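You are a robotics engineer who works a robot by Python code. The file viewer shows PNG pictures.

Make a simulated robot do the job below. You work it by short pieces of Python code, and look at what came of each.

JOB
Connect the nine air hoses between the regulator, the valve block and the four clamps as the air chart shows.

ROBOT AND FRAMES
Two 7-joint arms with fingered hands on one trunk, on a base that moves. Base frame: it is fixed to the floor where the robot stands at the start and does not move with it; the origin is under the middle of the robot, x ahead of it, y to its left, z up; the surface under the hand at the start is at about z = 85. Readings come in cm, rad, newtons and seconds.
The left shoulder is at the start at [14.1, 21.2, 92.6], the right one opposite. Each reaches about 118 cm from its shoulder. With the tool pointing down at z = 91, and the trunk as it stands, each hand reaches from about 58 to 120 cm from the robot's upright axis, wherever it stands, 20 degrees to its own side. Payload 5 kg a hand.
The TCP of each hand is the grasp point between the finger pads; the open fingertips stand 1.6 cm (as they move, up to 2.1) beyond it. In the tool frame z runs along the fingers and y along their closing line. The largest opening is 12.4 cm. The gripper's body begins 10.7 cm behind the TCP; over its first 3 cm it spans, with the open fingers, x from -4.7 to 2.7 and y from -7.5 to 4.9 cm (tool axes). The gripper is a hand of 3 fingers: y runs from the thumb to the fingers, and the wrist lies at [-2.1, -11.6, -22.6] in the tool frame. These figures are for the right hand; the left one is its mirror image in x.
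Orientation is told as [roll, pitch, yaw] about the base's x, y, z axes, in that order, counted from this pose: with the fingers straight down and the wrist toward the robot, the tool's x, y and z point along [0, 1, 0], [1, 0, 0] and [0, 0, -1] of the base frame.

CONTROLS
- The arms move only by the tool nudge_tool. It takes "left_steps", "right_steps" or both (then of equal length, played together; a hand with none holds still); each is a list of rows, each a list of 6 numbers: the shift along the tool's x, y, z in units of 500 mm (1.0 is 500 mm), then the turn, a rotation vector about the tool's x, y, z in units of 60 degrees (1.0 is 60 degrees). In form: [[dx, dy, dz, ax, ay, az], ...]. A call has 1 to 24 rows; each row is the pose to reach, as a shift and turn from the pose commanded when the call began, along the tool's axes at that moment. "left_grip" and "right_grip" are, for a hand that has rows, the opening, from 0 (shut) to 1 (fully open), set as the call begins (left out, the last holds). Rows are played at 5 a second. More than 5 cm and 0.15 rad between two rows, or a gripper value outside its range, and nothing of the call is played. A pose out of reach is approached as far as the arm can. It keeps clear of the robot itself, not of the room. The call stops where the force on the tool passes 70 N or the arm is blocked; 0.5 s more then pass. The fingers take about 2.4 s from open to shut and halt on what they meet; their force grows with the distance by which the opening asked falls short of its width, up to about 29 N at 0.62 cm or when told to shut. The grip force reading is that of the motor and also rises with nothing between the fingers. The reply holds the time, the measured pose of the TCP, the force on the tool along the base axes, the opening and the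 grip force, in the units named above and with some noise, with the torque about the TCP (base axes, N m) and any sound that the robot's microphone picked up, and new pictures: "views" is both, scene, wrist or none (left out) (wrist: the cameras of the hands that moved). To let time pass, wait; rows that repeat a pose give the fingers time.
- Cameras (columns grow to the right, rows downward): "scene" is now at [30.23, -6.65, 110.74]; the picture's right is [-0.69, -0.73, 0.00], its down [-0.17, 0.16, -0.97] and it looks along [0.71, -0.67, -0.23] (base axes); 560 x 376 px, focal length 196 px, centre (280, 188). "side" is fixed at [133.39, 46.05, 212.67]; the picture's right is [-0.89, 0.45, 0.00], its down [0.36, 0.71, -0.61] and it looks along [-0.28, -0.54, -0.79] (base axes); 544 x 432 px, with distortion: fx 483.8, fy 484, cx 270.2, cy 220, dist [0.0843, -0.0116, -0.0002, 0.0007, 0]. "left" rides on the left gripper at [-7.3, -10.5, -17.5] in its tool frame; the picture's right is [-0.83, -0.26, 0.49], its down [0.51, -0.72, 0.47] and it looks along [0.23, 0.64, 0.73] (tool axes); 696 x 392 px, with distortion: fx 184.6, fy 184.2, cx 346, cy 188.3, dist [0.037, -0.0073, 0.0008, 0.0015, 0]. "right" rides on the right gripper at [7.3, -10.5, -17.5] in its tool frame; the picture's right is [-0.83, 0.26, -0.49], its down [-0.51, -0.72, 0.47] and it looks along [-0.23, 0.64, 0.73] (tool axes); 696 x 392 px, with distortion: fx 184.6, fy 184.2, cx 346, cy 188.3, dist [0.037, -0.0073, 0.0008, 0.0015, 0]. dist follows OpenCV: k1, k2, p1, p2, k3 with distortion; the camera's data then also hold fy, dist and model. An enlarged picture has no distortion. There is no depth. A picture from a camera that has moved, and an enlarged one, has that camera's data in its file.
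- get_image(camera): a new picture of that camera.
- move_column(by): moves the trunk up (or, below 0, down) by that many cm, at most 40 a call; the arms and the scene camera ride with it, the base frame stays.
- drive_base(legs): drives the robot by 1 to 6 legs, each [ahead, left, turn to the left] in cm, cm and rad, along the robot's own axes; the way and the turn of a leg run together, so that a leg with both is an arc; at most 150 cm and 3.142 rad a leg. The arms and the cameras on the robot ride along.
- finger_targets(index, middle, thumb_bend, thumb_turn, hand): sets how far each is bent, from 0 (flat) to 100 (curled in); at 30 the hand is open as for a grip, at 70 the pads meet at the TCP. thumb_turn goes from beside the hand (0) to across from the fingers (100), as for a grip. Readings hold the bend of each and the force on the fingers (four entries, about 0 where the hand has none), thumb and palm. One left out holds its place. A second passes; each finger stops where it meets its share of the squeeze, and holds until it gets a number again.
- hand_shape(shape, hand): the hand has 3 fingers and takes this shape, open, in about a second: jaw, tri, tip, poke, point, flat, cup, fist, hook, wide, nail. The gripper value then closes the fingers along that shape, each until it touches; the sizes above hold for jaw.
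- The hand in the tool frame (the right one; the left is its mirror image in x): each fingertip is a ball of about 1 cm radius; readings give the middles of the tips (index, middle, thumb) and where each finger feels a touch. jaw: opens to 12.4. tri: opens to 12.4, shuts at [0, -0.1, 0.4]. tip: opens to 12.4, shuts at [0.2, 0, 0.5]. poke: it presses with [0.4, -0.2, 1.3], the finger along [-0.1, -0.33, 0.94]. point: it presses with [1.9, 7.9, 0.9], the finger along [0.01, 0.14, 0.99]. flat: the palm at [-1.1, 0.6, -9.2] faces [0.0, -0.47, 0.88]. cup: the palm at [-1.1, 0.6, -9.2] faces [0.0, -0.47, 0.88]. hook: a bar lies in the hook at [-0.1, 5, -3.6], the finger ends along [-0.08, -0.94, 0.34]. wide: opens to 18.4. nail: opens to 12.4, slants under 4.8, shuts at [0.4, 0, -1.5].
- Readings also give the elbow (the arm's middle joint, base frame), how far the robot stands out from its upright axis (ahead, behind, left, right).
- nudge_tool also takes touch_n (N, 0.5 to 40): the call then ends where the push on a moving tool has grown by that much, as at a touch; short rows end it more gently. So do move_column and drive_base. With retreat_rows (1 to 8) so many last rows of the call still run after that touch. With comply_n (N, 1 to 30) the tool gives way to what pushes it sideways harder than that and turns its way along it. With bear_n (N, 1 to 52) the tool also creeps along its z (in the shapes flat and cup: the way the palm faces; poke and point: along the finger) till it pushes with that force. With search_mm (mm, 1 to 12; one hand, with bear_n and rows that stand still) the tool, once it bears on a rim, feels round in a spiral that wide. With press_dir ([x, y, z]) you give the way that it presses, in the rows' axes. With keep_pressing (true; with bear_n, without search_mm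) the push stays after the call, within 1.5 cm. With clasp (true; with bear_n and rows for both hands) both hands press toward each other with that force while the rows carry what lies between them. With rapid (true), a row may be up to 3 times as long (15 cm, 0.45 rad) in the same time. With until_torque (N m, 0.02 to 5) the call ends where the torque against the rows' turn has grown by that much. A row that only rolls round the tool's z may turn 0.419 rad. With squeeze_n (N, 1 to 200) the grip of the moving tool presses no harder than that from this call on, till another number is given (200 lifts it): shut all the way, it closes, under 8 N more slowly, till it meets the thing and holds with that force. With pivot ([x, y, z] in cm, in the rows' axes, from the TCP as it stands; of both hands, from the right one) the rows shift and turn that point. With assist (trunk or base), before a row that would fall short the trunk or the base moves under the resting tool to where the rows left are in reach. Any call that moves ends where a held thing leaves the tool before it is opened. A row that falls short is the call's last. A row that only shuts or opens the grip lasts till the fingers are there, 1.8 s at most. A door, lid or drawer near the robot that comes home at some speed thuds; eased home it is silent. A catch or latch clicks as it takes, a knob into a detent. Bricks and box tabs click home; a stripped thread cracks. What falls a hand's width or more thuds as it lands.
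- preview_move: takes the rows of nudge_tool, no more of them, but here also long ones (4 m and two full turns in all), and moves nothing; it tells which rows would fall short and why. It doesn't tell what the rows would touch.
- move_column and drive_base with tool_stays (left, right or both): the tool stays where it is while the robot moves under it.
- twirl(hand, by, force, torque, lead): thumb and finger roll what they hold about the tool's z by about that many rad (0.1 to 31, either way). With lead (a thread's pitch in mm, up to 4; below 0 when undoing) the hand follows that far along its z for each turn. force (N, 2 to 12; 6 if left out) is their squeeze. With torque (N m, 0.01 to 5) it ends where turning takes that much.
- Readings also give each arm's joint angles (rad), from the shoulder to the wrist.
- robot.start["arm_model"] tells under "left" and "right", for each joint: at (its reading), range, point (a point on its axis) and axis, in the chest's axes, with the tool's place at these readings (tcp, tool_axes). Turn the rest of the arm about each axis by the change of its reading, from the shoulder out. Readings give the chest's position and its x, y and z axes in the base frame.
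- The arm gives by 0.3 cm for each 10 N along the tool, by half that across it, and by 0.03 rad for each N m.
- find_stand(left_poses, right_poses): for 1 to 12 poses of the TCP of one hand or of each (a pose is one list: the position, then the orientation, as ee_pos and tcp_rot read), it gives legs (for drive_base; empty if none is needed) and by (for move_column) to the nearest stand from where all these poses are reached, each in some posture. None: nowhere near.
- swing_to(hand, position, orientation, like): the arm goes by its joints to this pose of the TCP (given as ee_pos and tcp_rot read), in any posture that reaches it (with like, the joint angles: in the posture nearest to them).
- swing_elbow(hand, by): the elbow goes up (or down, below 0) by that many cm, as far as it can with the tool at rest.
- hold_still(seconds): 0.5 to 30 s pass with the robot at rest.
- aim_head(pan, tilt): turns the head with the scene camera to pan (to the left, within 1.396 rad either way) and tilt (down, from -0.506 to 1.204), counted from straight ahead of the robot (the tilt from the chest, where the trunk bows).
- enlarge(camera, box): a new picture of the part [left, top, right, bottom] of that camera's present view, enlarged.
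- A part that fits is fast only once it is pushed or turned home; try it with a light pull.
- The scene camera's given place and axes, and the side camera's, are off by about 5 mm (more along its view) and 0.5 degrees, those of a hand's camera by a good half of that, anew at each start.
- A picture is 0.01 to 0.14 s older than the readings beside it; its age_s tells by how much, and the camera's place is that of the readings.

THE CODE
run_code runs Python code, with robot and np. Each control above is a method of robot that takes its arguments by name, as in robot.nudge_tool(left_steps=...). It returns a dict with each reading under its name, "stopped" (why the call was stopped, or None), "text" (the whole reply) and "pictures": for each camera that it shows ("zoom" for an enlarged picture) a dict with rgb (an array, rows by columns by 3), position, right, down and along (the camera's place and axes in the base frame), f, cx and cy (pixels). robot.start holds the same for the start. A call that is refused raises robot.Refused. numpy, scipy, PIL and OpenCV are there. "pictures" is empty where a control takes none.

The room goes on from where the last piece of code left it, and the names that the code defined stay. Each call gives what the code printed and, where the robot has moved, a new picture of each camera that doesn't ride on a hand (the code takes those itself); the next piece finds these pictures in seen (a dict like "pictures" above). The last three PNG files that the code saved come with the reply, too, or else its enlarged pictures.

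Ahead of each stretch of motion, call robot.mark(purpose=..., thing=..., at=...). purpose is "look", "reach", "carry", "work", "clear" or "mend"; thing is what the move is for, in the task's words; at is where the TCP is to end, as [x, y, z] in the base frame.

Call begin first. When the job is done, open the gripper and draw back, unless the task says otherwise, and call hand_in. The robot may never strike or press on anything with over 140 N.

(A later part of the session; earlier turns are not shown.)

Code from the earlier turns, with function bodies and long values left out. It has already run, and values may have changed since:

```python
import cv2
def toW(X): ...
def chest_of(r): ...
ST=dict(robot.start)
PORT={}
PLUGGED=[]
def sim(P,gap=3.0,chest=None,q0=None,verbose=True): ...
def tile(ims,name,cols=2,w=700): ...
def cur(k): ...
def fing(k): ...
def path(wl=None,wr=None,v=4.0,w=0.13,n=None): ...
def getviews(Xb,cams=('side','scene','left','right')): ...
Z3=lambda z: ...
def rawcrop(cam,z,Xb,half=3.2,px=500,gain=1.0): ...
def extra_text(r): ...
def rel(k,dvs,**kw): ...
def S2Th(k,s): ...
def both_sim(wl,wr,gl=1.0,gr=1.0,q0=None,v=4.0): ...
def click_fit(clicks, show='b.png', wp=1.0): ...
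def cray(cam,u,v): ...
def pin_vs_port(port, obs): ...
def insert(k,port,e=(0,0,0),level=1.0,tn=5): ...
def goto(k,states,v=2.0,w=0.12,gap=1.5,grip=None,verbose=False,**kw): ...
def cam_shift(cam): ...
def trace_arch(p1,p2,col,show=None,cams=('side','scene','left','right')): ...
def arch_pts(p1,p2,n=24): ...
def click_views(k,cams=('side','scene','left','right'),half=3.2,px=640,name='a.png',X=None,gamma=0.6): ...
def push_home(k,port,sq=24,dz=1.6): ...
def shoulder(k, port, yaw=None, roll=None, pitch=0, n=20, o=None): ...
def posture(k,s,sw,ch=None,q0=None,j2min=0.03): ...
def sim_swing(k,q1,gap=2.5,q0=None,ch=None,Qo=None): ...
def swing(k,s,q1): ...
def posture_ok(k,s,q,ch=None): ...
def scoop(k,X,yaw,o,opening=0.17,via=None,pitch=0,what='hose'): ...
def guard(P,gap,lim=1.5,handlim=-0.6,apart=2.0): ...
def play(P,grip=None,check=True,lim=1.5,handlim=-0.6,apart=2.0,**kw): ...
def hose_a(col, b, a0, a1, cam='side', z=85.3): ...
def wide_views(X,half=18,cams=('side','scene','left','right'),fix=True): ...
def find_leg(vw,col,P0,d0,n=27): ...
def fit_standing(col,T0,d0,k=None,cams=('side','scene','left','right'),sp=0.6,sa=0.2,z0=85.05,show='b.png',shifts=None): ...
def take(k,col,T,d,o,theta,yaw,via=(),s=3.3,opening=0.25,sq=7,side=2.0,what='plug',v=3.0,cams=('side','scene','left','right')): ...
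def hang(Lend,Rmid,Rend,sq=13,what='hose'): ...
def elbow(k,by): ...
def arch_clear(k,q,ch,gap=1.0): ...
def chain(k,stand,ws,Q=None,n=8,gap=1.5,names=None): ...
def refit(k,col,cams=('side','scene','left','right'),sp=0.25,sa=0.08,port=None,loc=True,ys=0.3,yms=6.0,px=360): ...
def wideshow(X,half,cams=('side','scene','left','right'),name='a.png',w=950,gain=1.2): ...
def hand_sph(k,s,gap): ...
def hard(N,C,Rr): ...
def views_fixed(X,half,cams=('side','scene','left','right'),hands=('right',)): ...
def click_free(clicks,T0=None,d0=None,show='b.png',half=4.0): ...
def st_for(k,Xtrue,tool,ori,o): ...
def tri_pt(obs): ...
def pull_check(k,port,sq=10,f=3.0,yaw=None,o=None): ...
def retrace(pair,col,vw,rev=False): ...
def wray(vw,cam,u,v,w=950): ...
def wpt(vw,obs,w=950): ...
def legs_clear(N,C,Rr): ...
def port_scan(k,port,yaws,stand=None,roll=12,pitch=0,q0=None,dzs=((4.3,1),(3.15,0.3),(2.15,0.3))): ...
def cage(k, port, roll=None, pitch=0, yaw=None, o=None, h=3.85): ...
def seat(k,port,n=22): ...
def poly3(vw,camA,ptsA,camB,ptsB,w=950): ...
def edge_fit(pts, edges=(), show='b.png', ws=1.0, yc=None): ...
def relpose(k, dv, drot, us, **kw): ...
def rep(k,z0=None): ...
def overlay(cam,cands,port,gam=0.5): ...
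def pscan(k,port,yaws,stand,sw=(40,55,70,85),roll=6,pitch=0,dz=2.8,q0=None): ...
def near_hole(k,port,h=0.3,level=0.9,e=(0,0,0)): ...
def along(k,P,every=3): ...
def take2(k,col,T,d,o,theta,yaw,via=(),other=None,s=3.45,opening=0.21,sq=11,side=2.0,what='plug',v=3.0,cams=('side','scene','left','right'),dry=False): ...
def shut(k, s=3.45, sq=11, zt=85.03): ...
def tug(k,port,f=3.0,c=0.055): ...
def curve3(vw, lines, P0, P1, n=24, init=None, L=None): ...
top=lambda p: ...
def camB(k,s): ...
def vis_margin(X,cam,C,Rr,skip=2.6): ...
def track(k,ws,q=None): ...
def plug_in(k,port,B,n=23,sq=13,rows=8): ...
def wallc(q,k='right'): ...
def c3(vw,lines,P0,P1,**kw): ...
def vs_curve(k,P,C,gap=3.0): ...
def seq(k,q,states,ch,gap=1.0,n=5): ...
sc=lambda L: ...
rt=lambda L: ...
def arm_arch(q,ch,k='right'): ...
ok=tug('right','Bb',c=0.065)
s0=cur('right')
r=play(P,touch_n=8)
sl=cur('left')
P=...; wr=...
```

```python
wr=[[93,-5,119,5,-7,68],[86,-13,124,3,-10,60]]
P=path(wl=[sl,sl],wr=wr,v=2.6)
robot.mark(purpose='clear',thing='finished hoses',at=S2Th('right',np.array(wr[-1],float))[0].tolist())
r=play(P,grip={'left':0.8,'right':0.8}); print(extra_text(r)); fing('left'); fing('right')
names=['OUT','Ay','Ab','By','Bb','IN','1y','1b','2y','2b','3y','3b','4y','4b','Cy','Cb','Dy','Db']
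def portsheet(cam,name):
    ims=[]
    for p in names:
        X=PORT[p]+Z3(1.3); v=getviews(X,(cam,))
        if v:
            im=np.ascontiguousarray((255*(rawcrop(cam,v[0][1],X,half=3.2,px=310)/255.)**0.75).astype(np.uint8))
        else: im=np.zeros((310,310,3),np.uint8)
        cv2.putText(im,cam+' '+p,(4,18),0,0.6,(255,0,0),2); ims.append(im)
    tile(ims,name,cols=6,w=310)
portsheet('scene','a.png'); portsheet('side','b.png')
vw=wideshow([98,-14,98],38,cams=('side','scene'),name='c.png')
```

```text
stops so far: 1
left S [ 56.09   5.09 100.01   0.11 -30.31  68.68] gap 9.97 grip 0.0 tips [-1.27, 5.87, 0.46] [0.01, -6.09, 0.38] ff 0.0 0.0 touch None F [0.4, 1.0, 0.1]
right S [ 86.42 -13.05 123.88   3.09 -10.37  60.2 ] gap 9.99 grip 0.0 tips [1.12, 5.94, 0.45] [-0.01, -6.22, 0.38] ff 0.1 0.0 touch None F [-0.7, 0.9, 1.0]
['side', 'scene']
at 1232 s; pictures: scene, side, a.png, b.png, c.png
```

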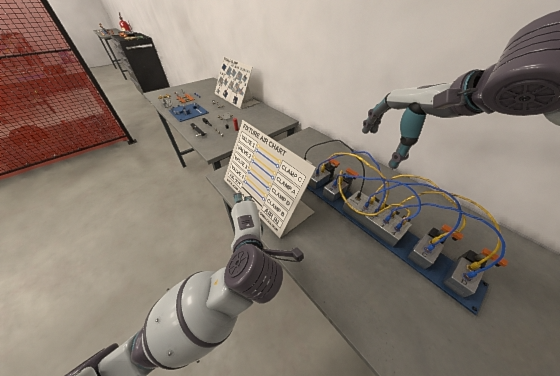

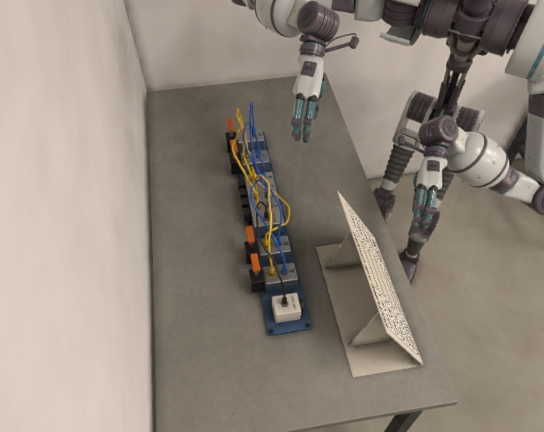

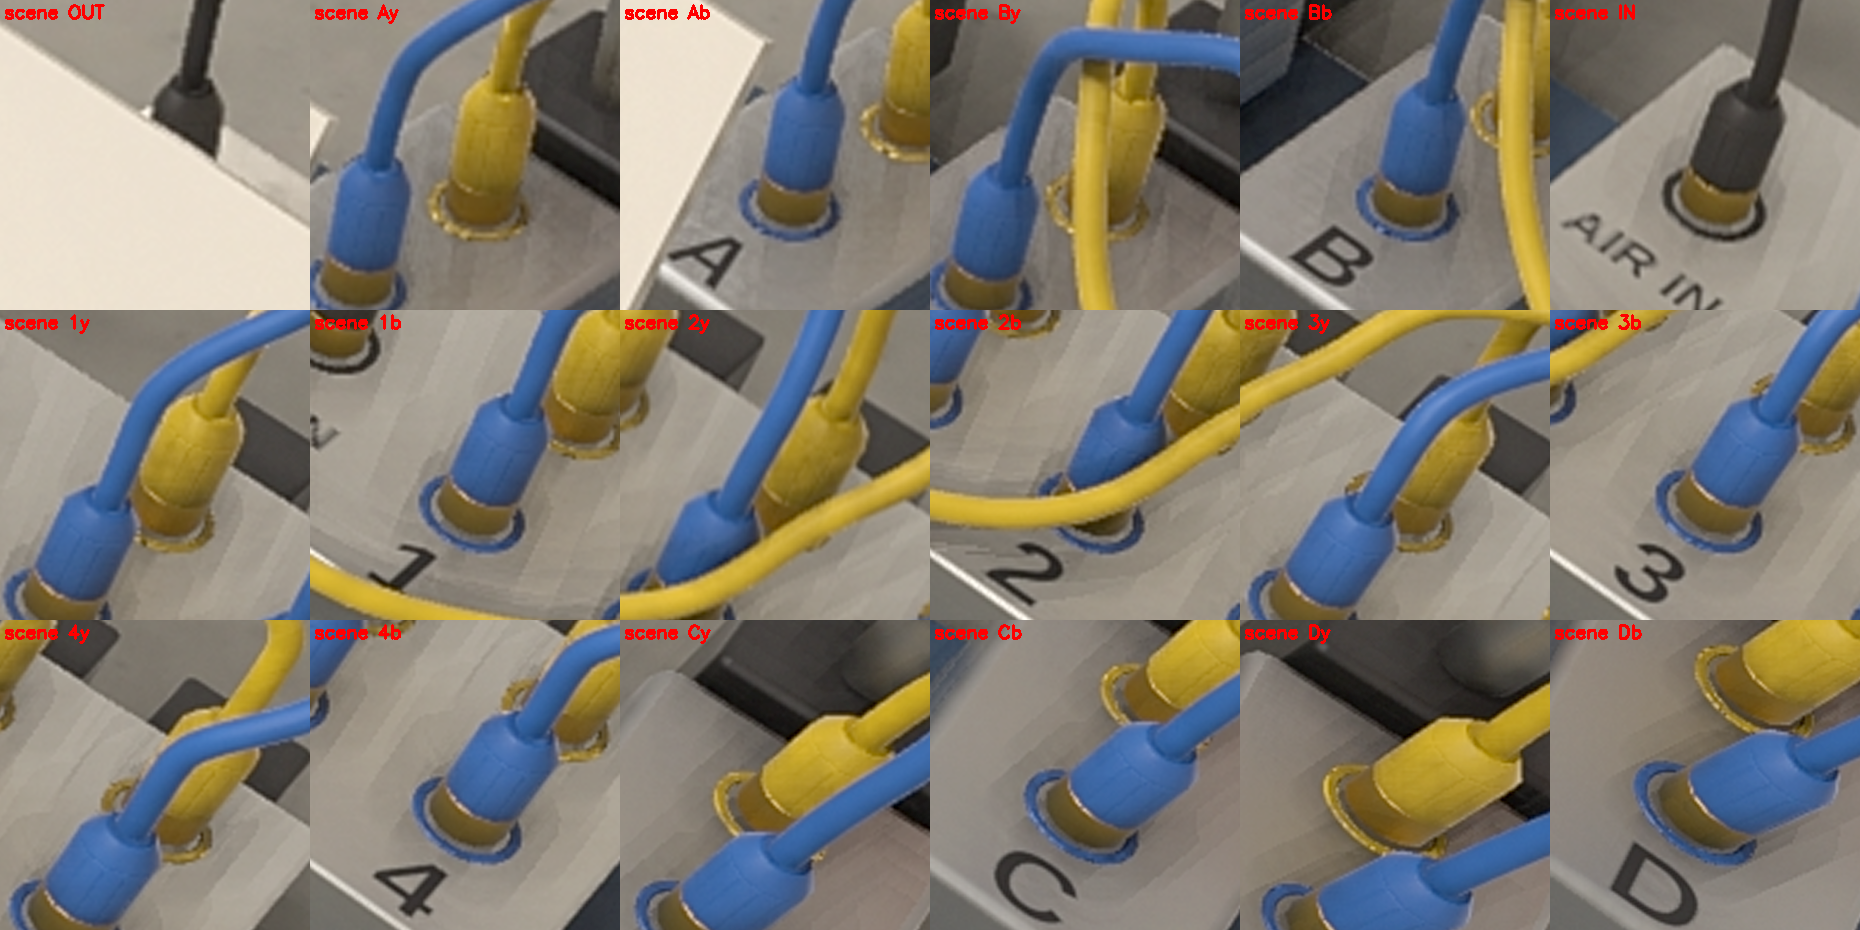

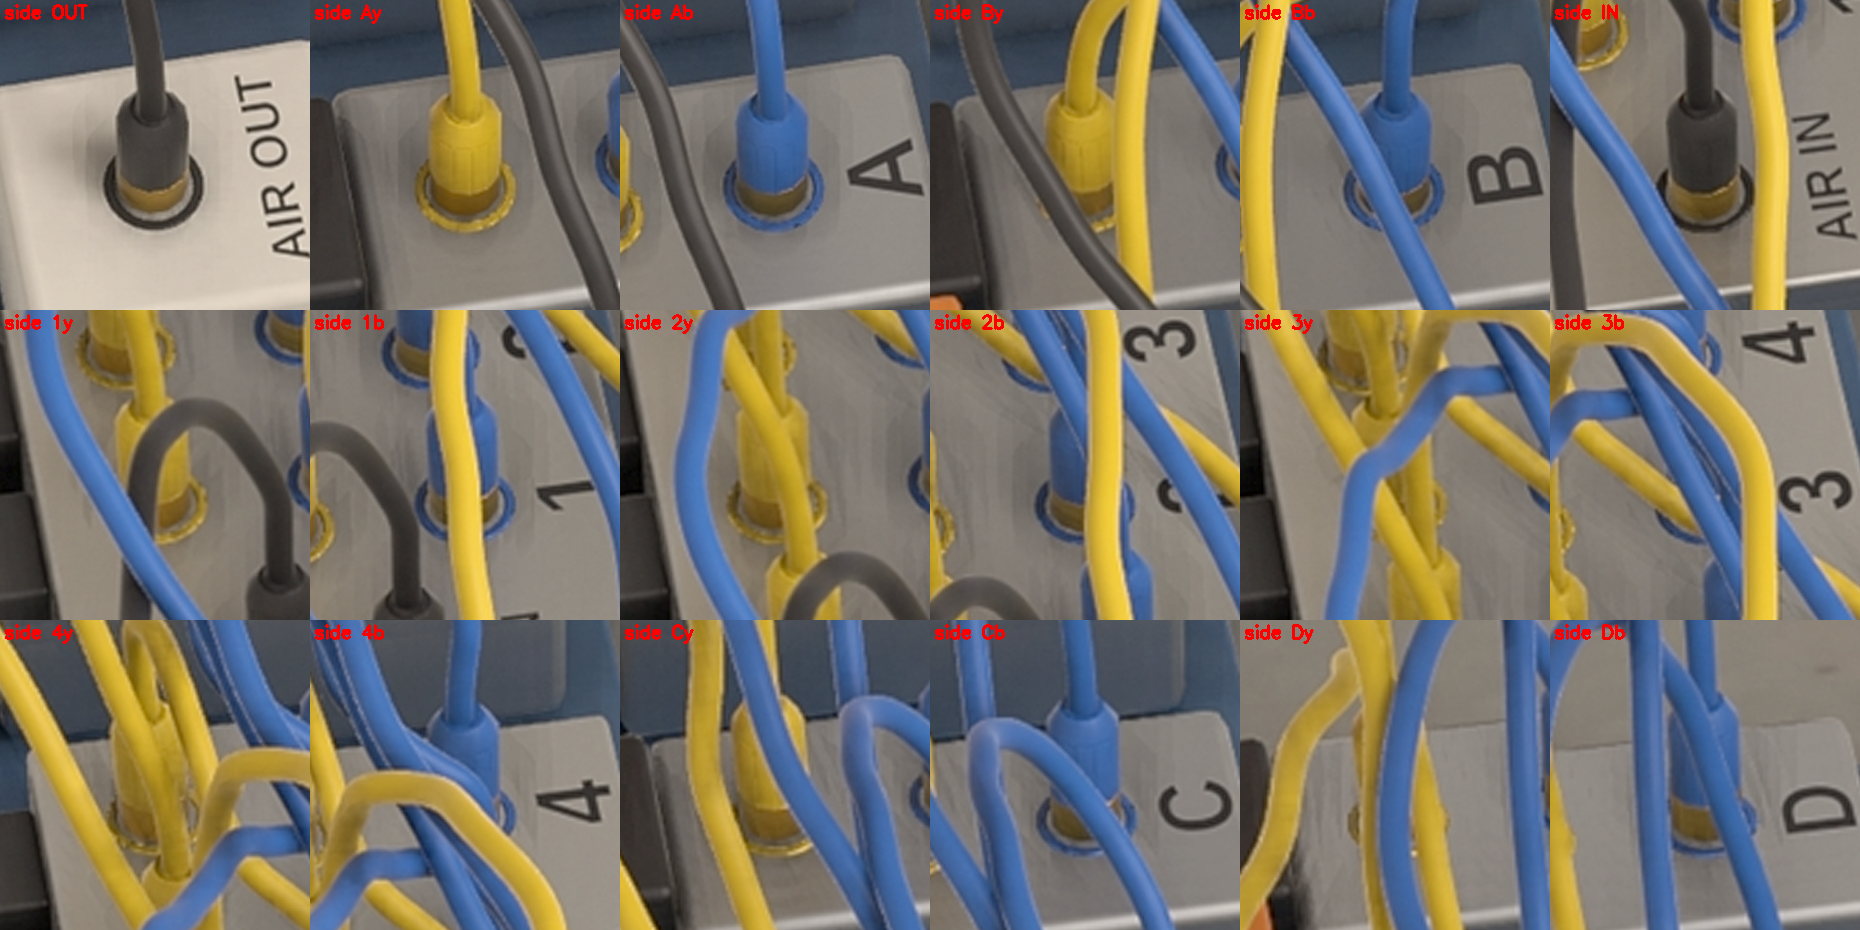

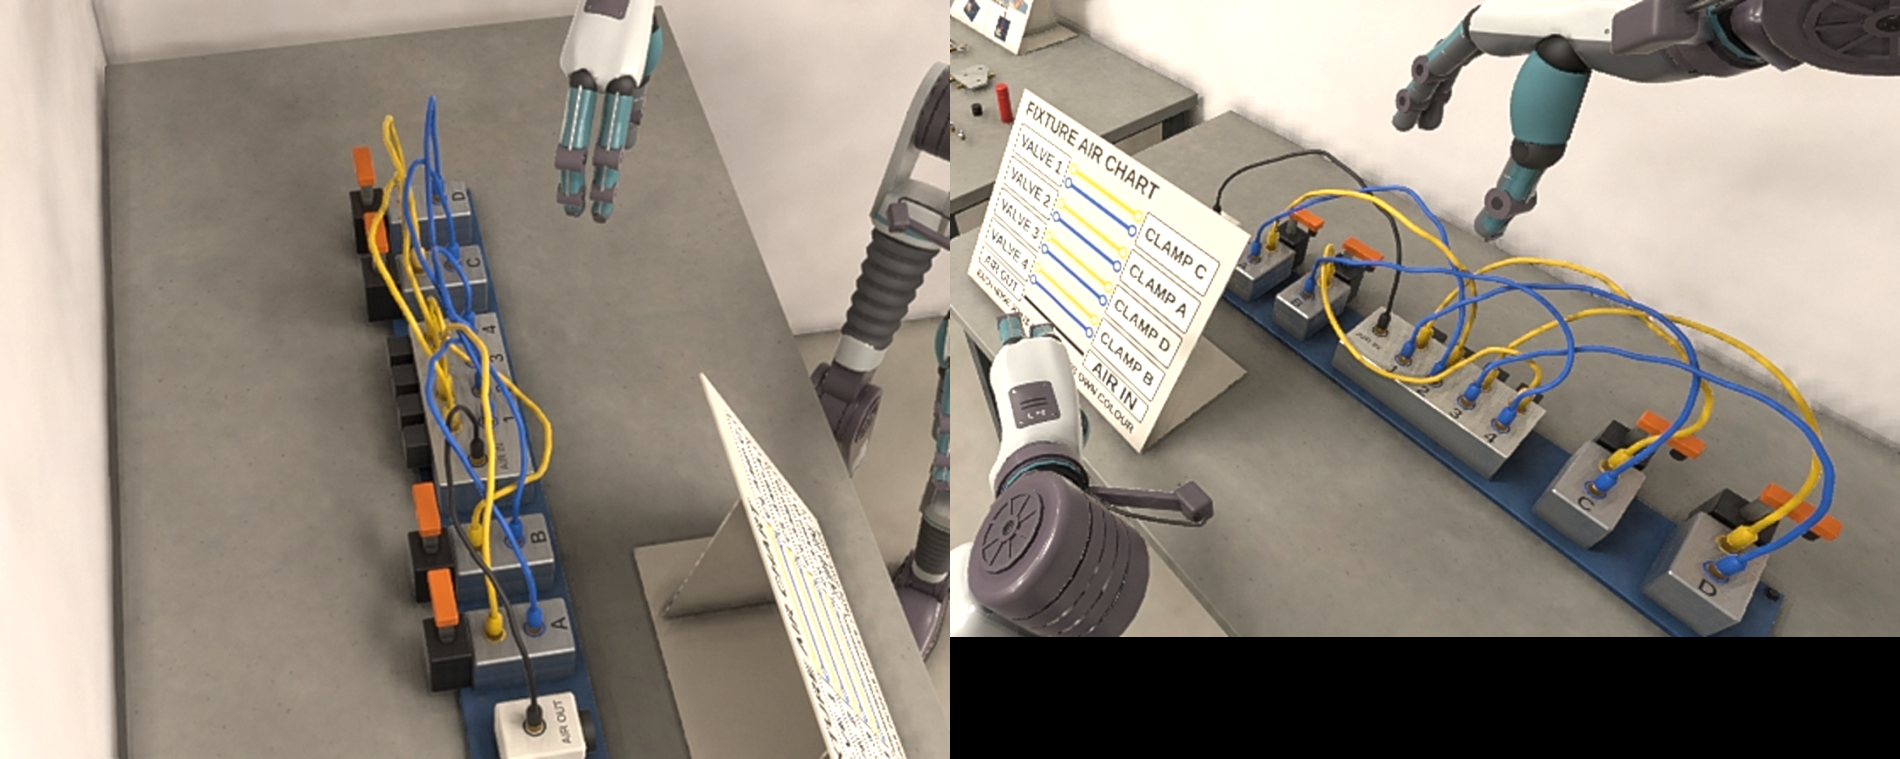

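Request:
hand_in()

```text
Handed in.
```

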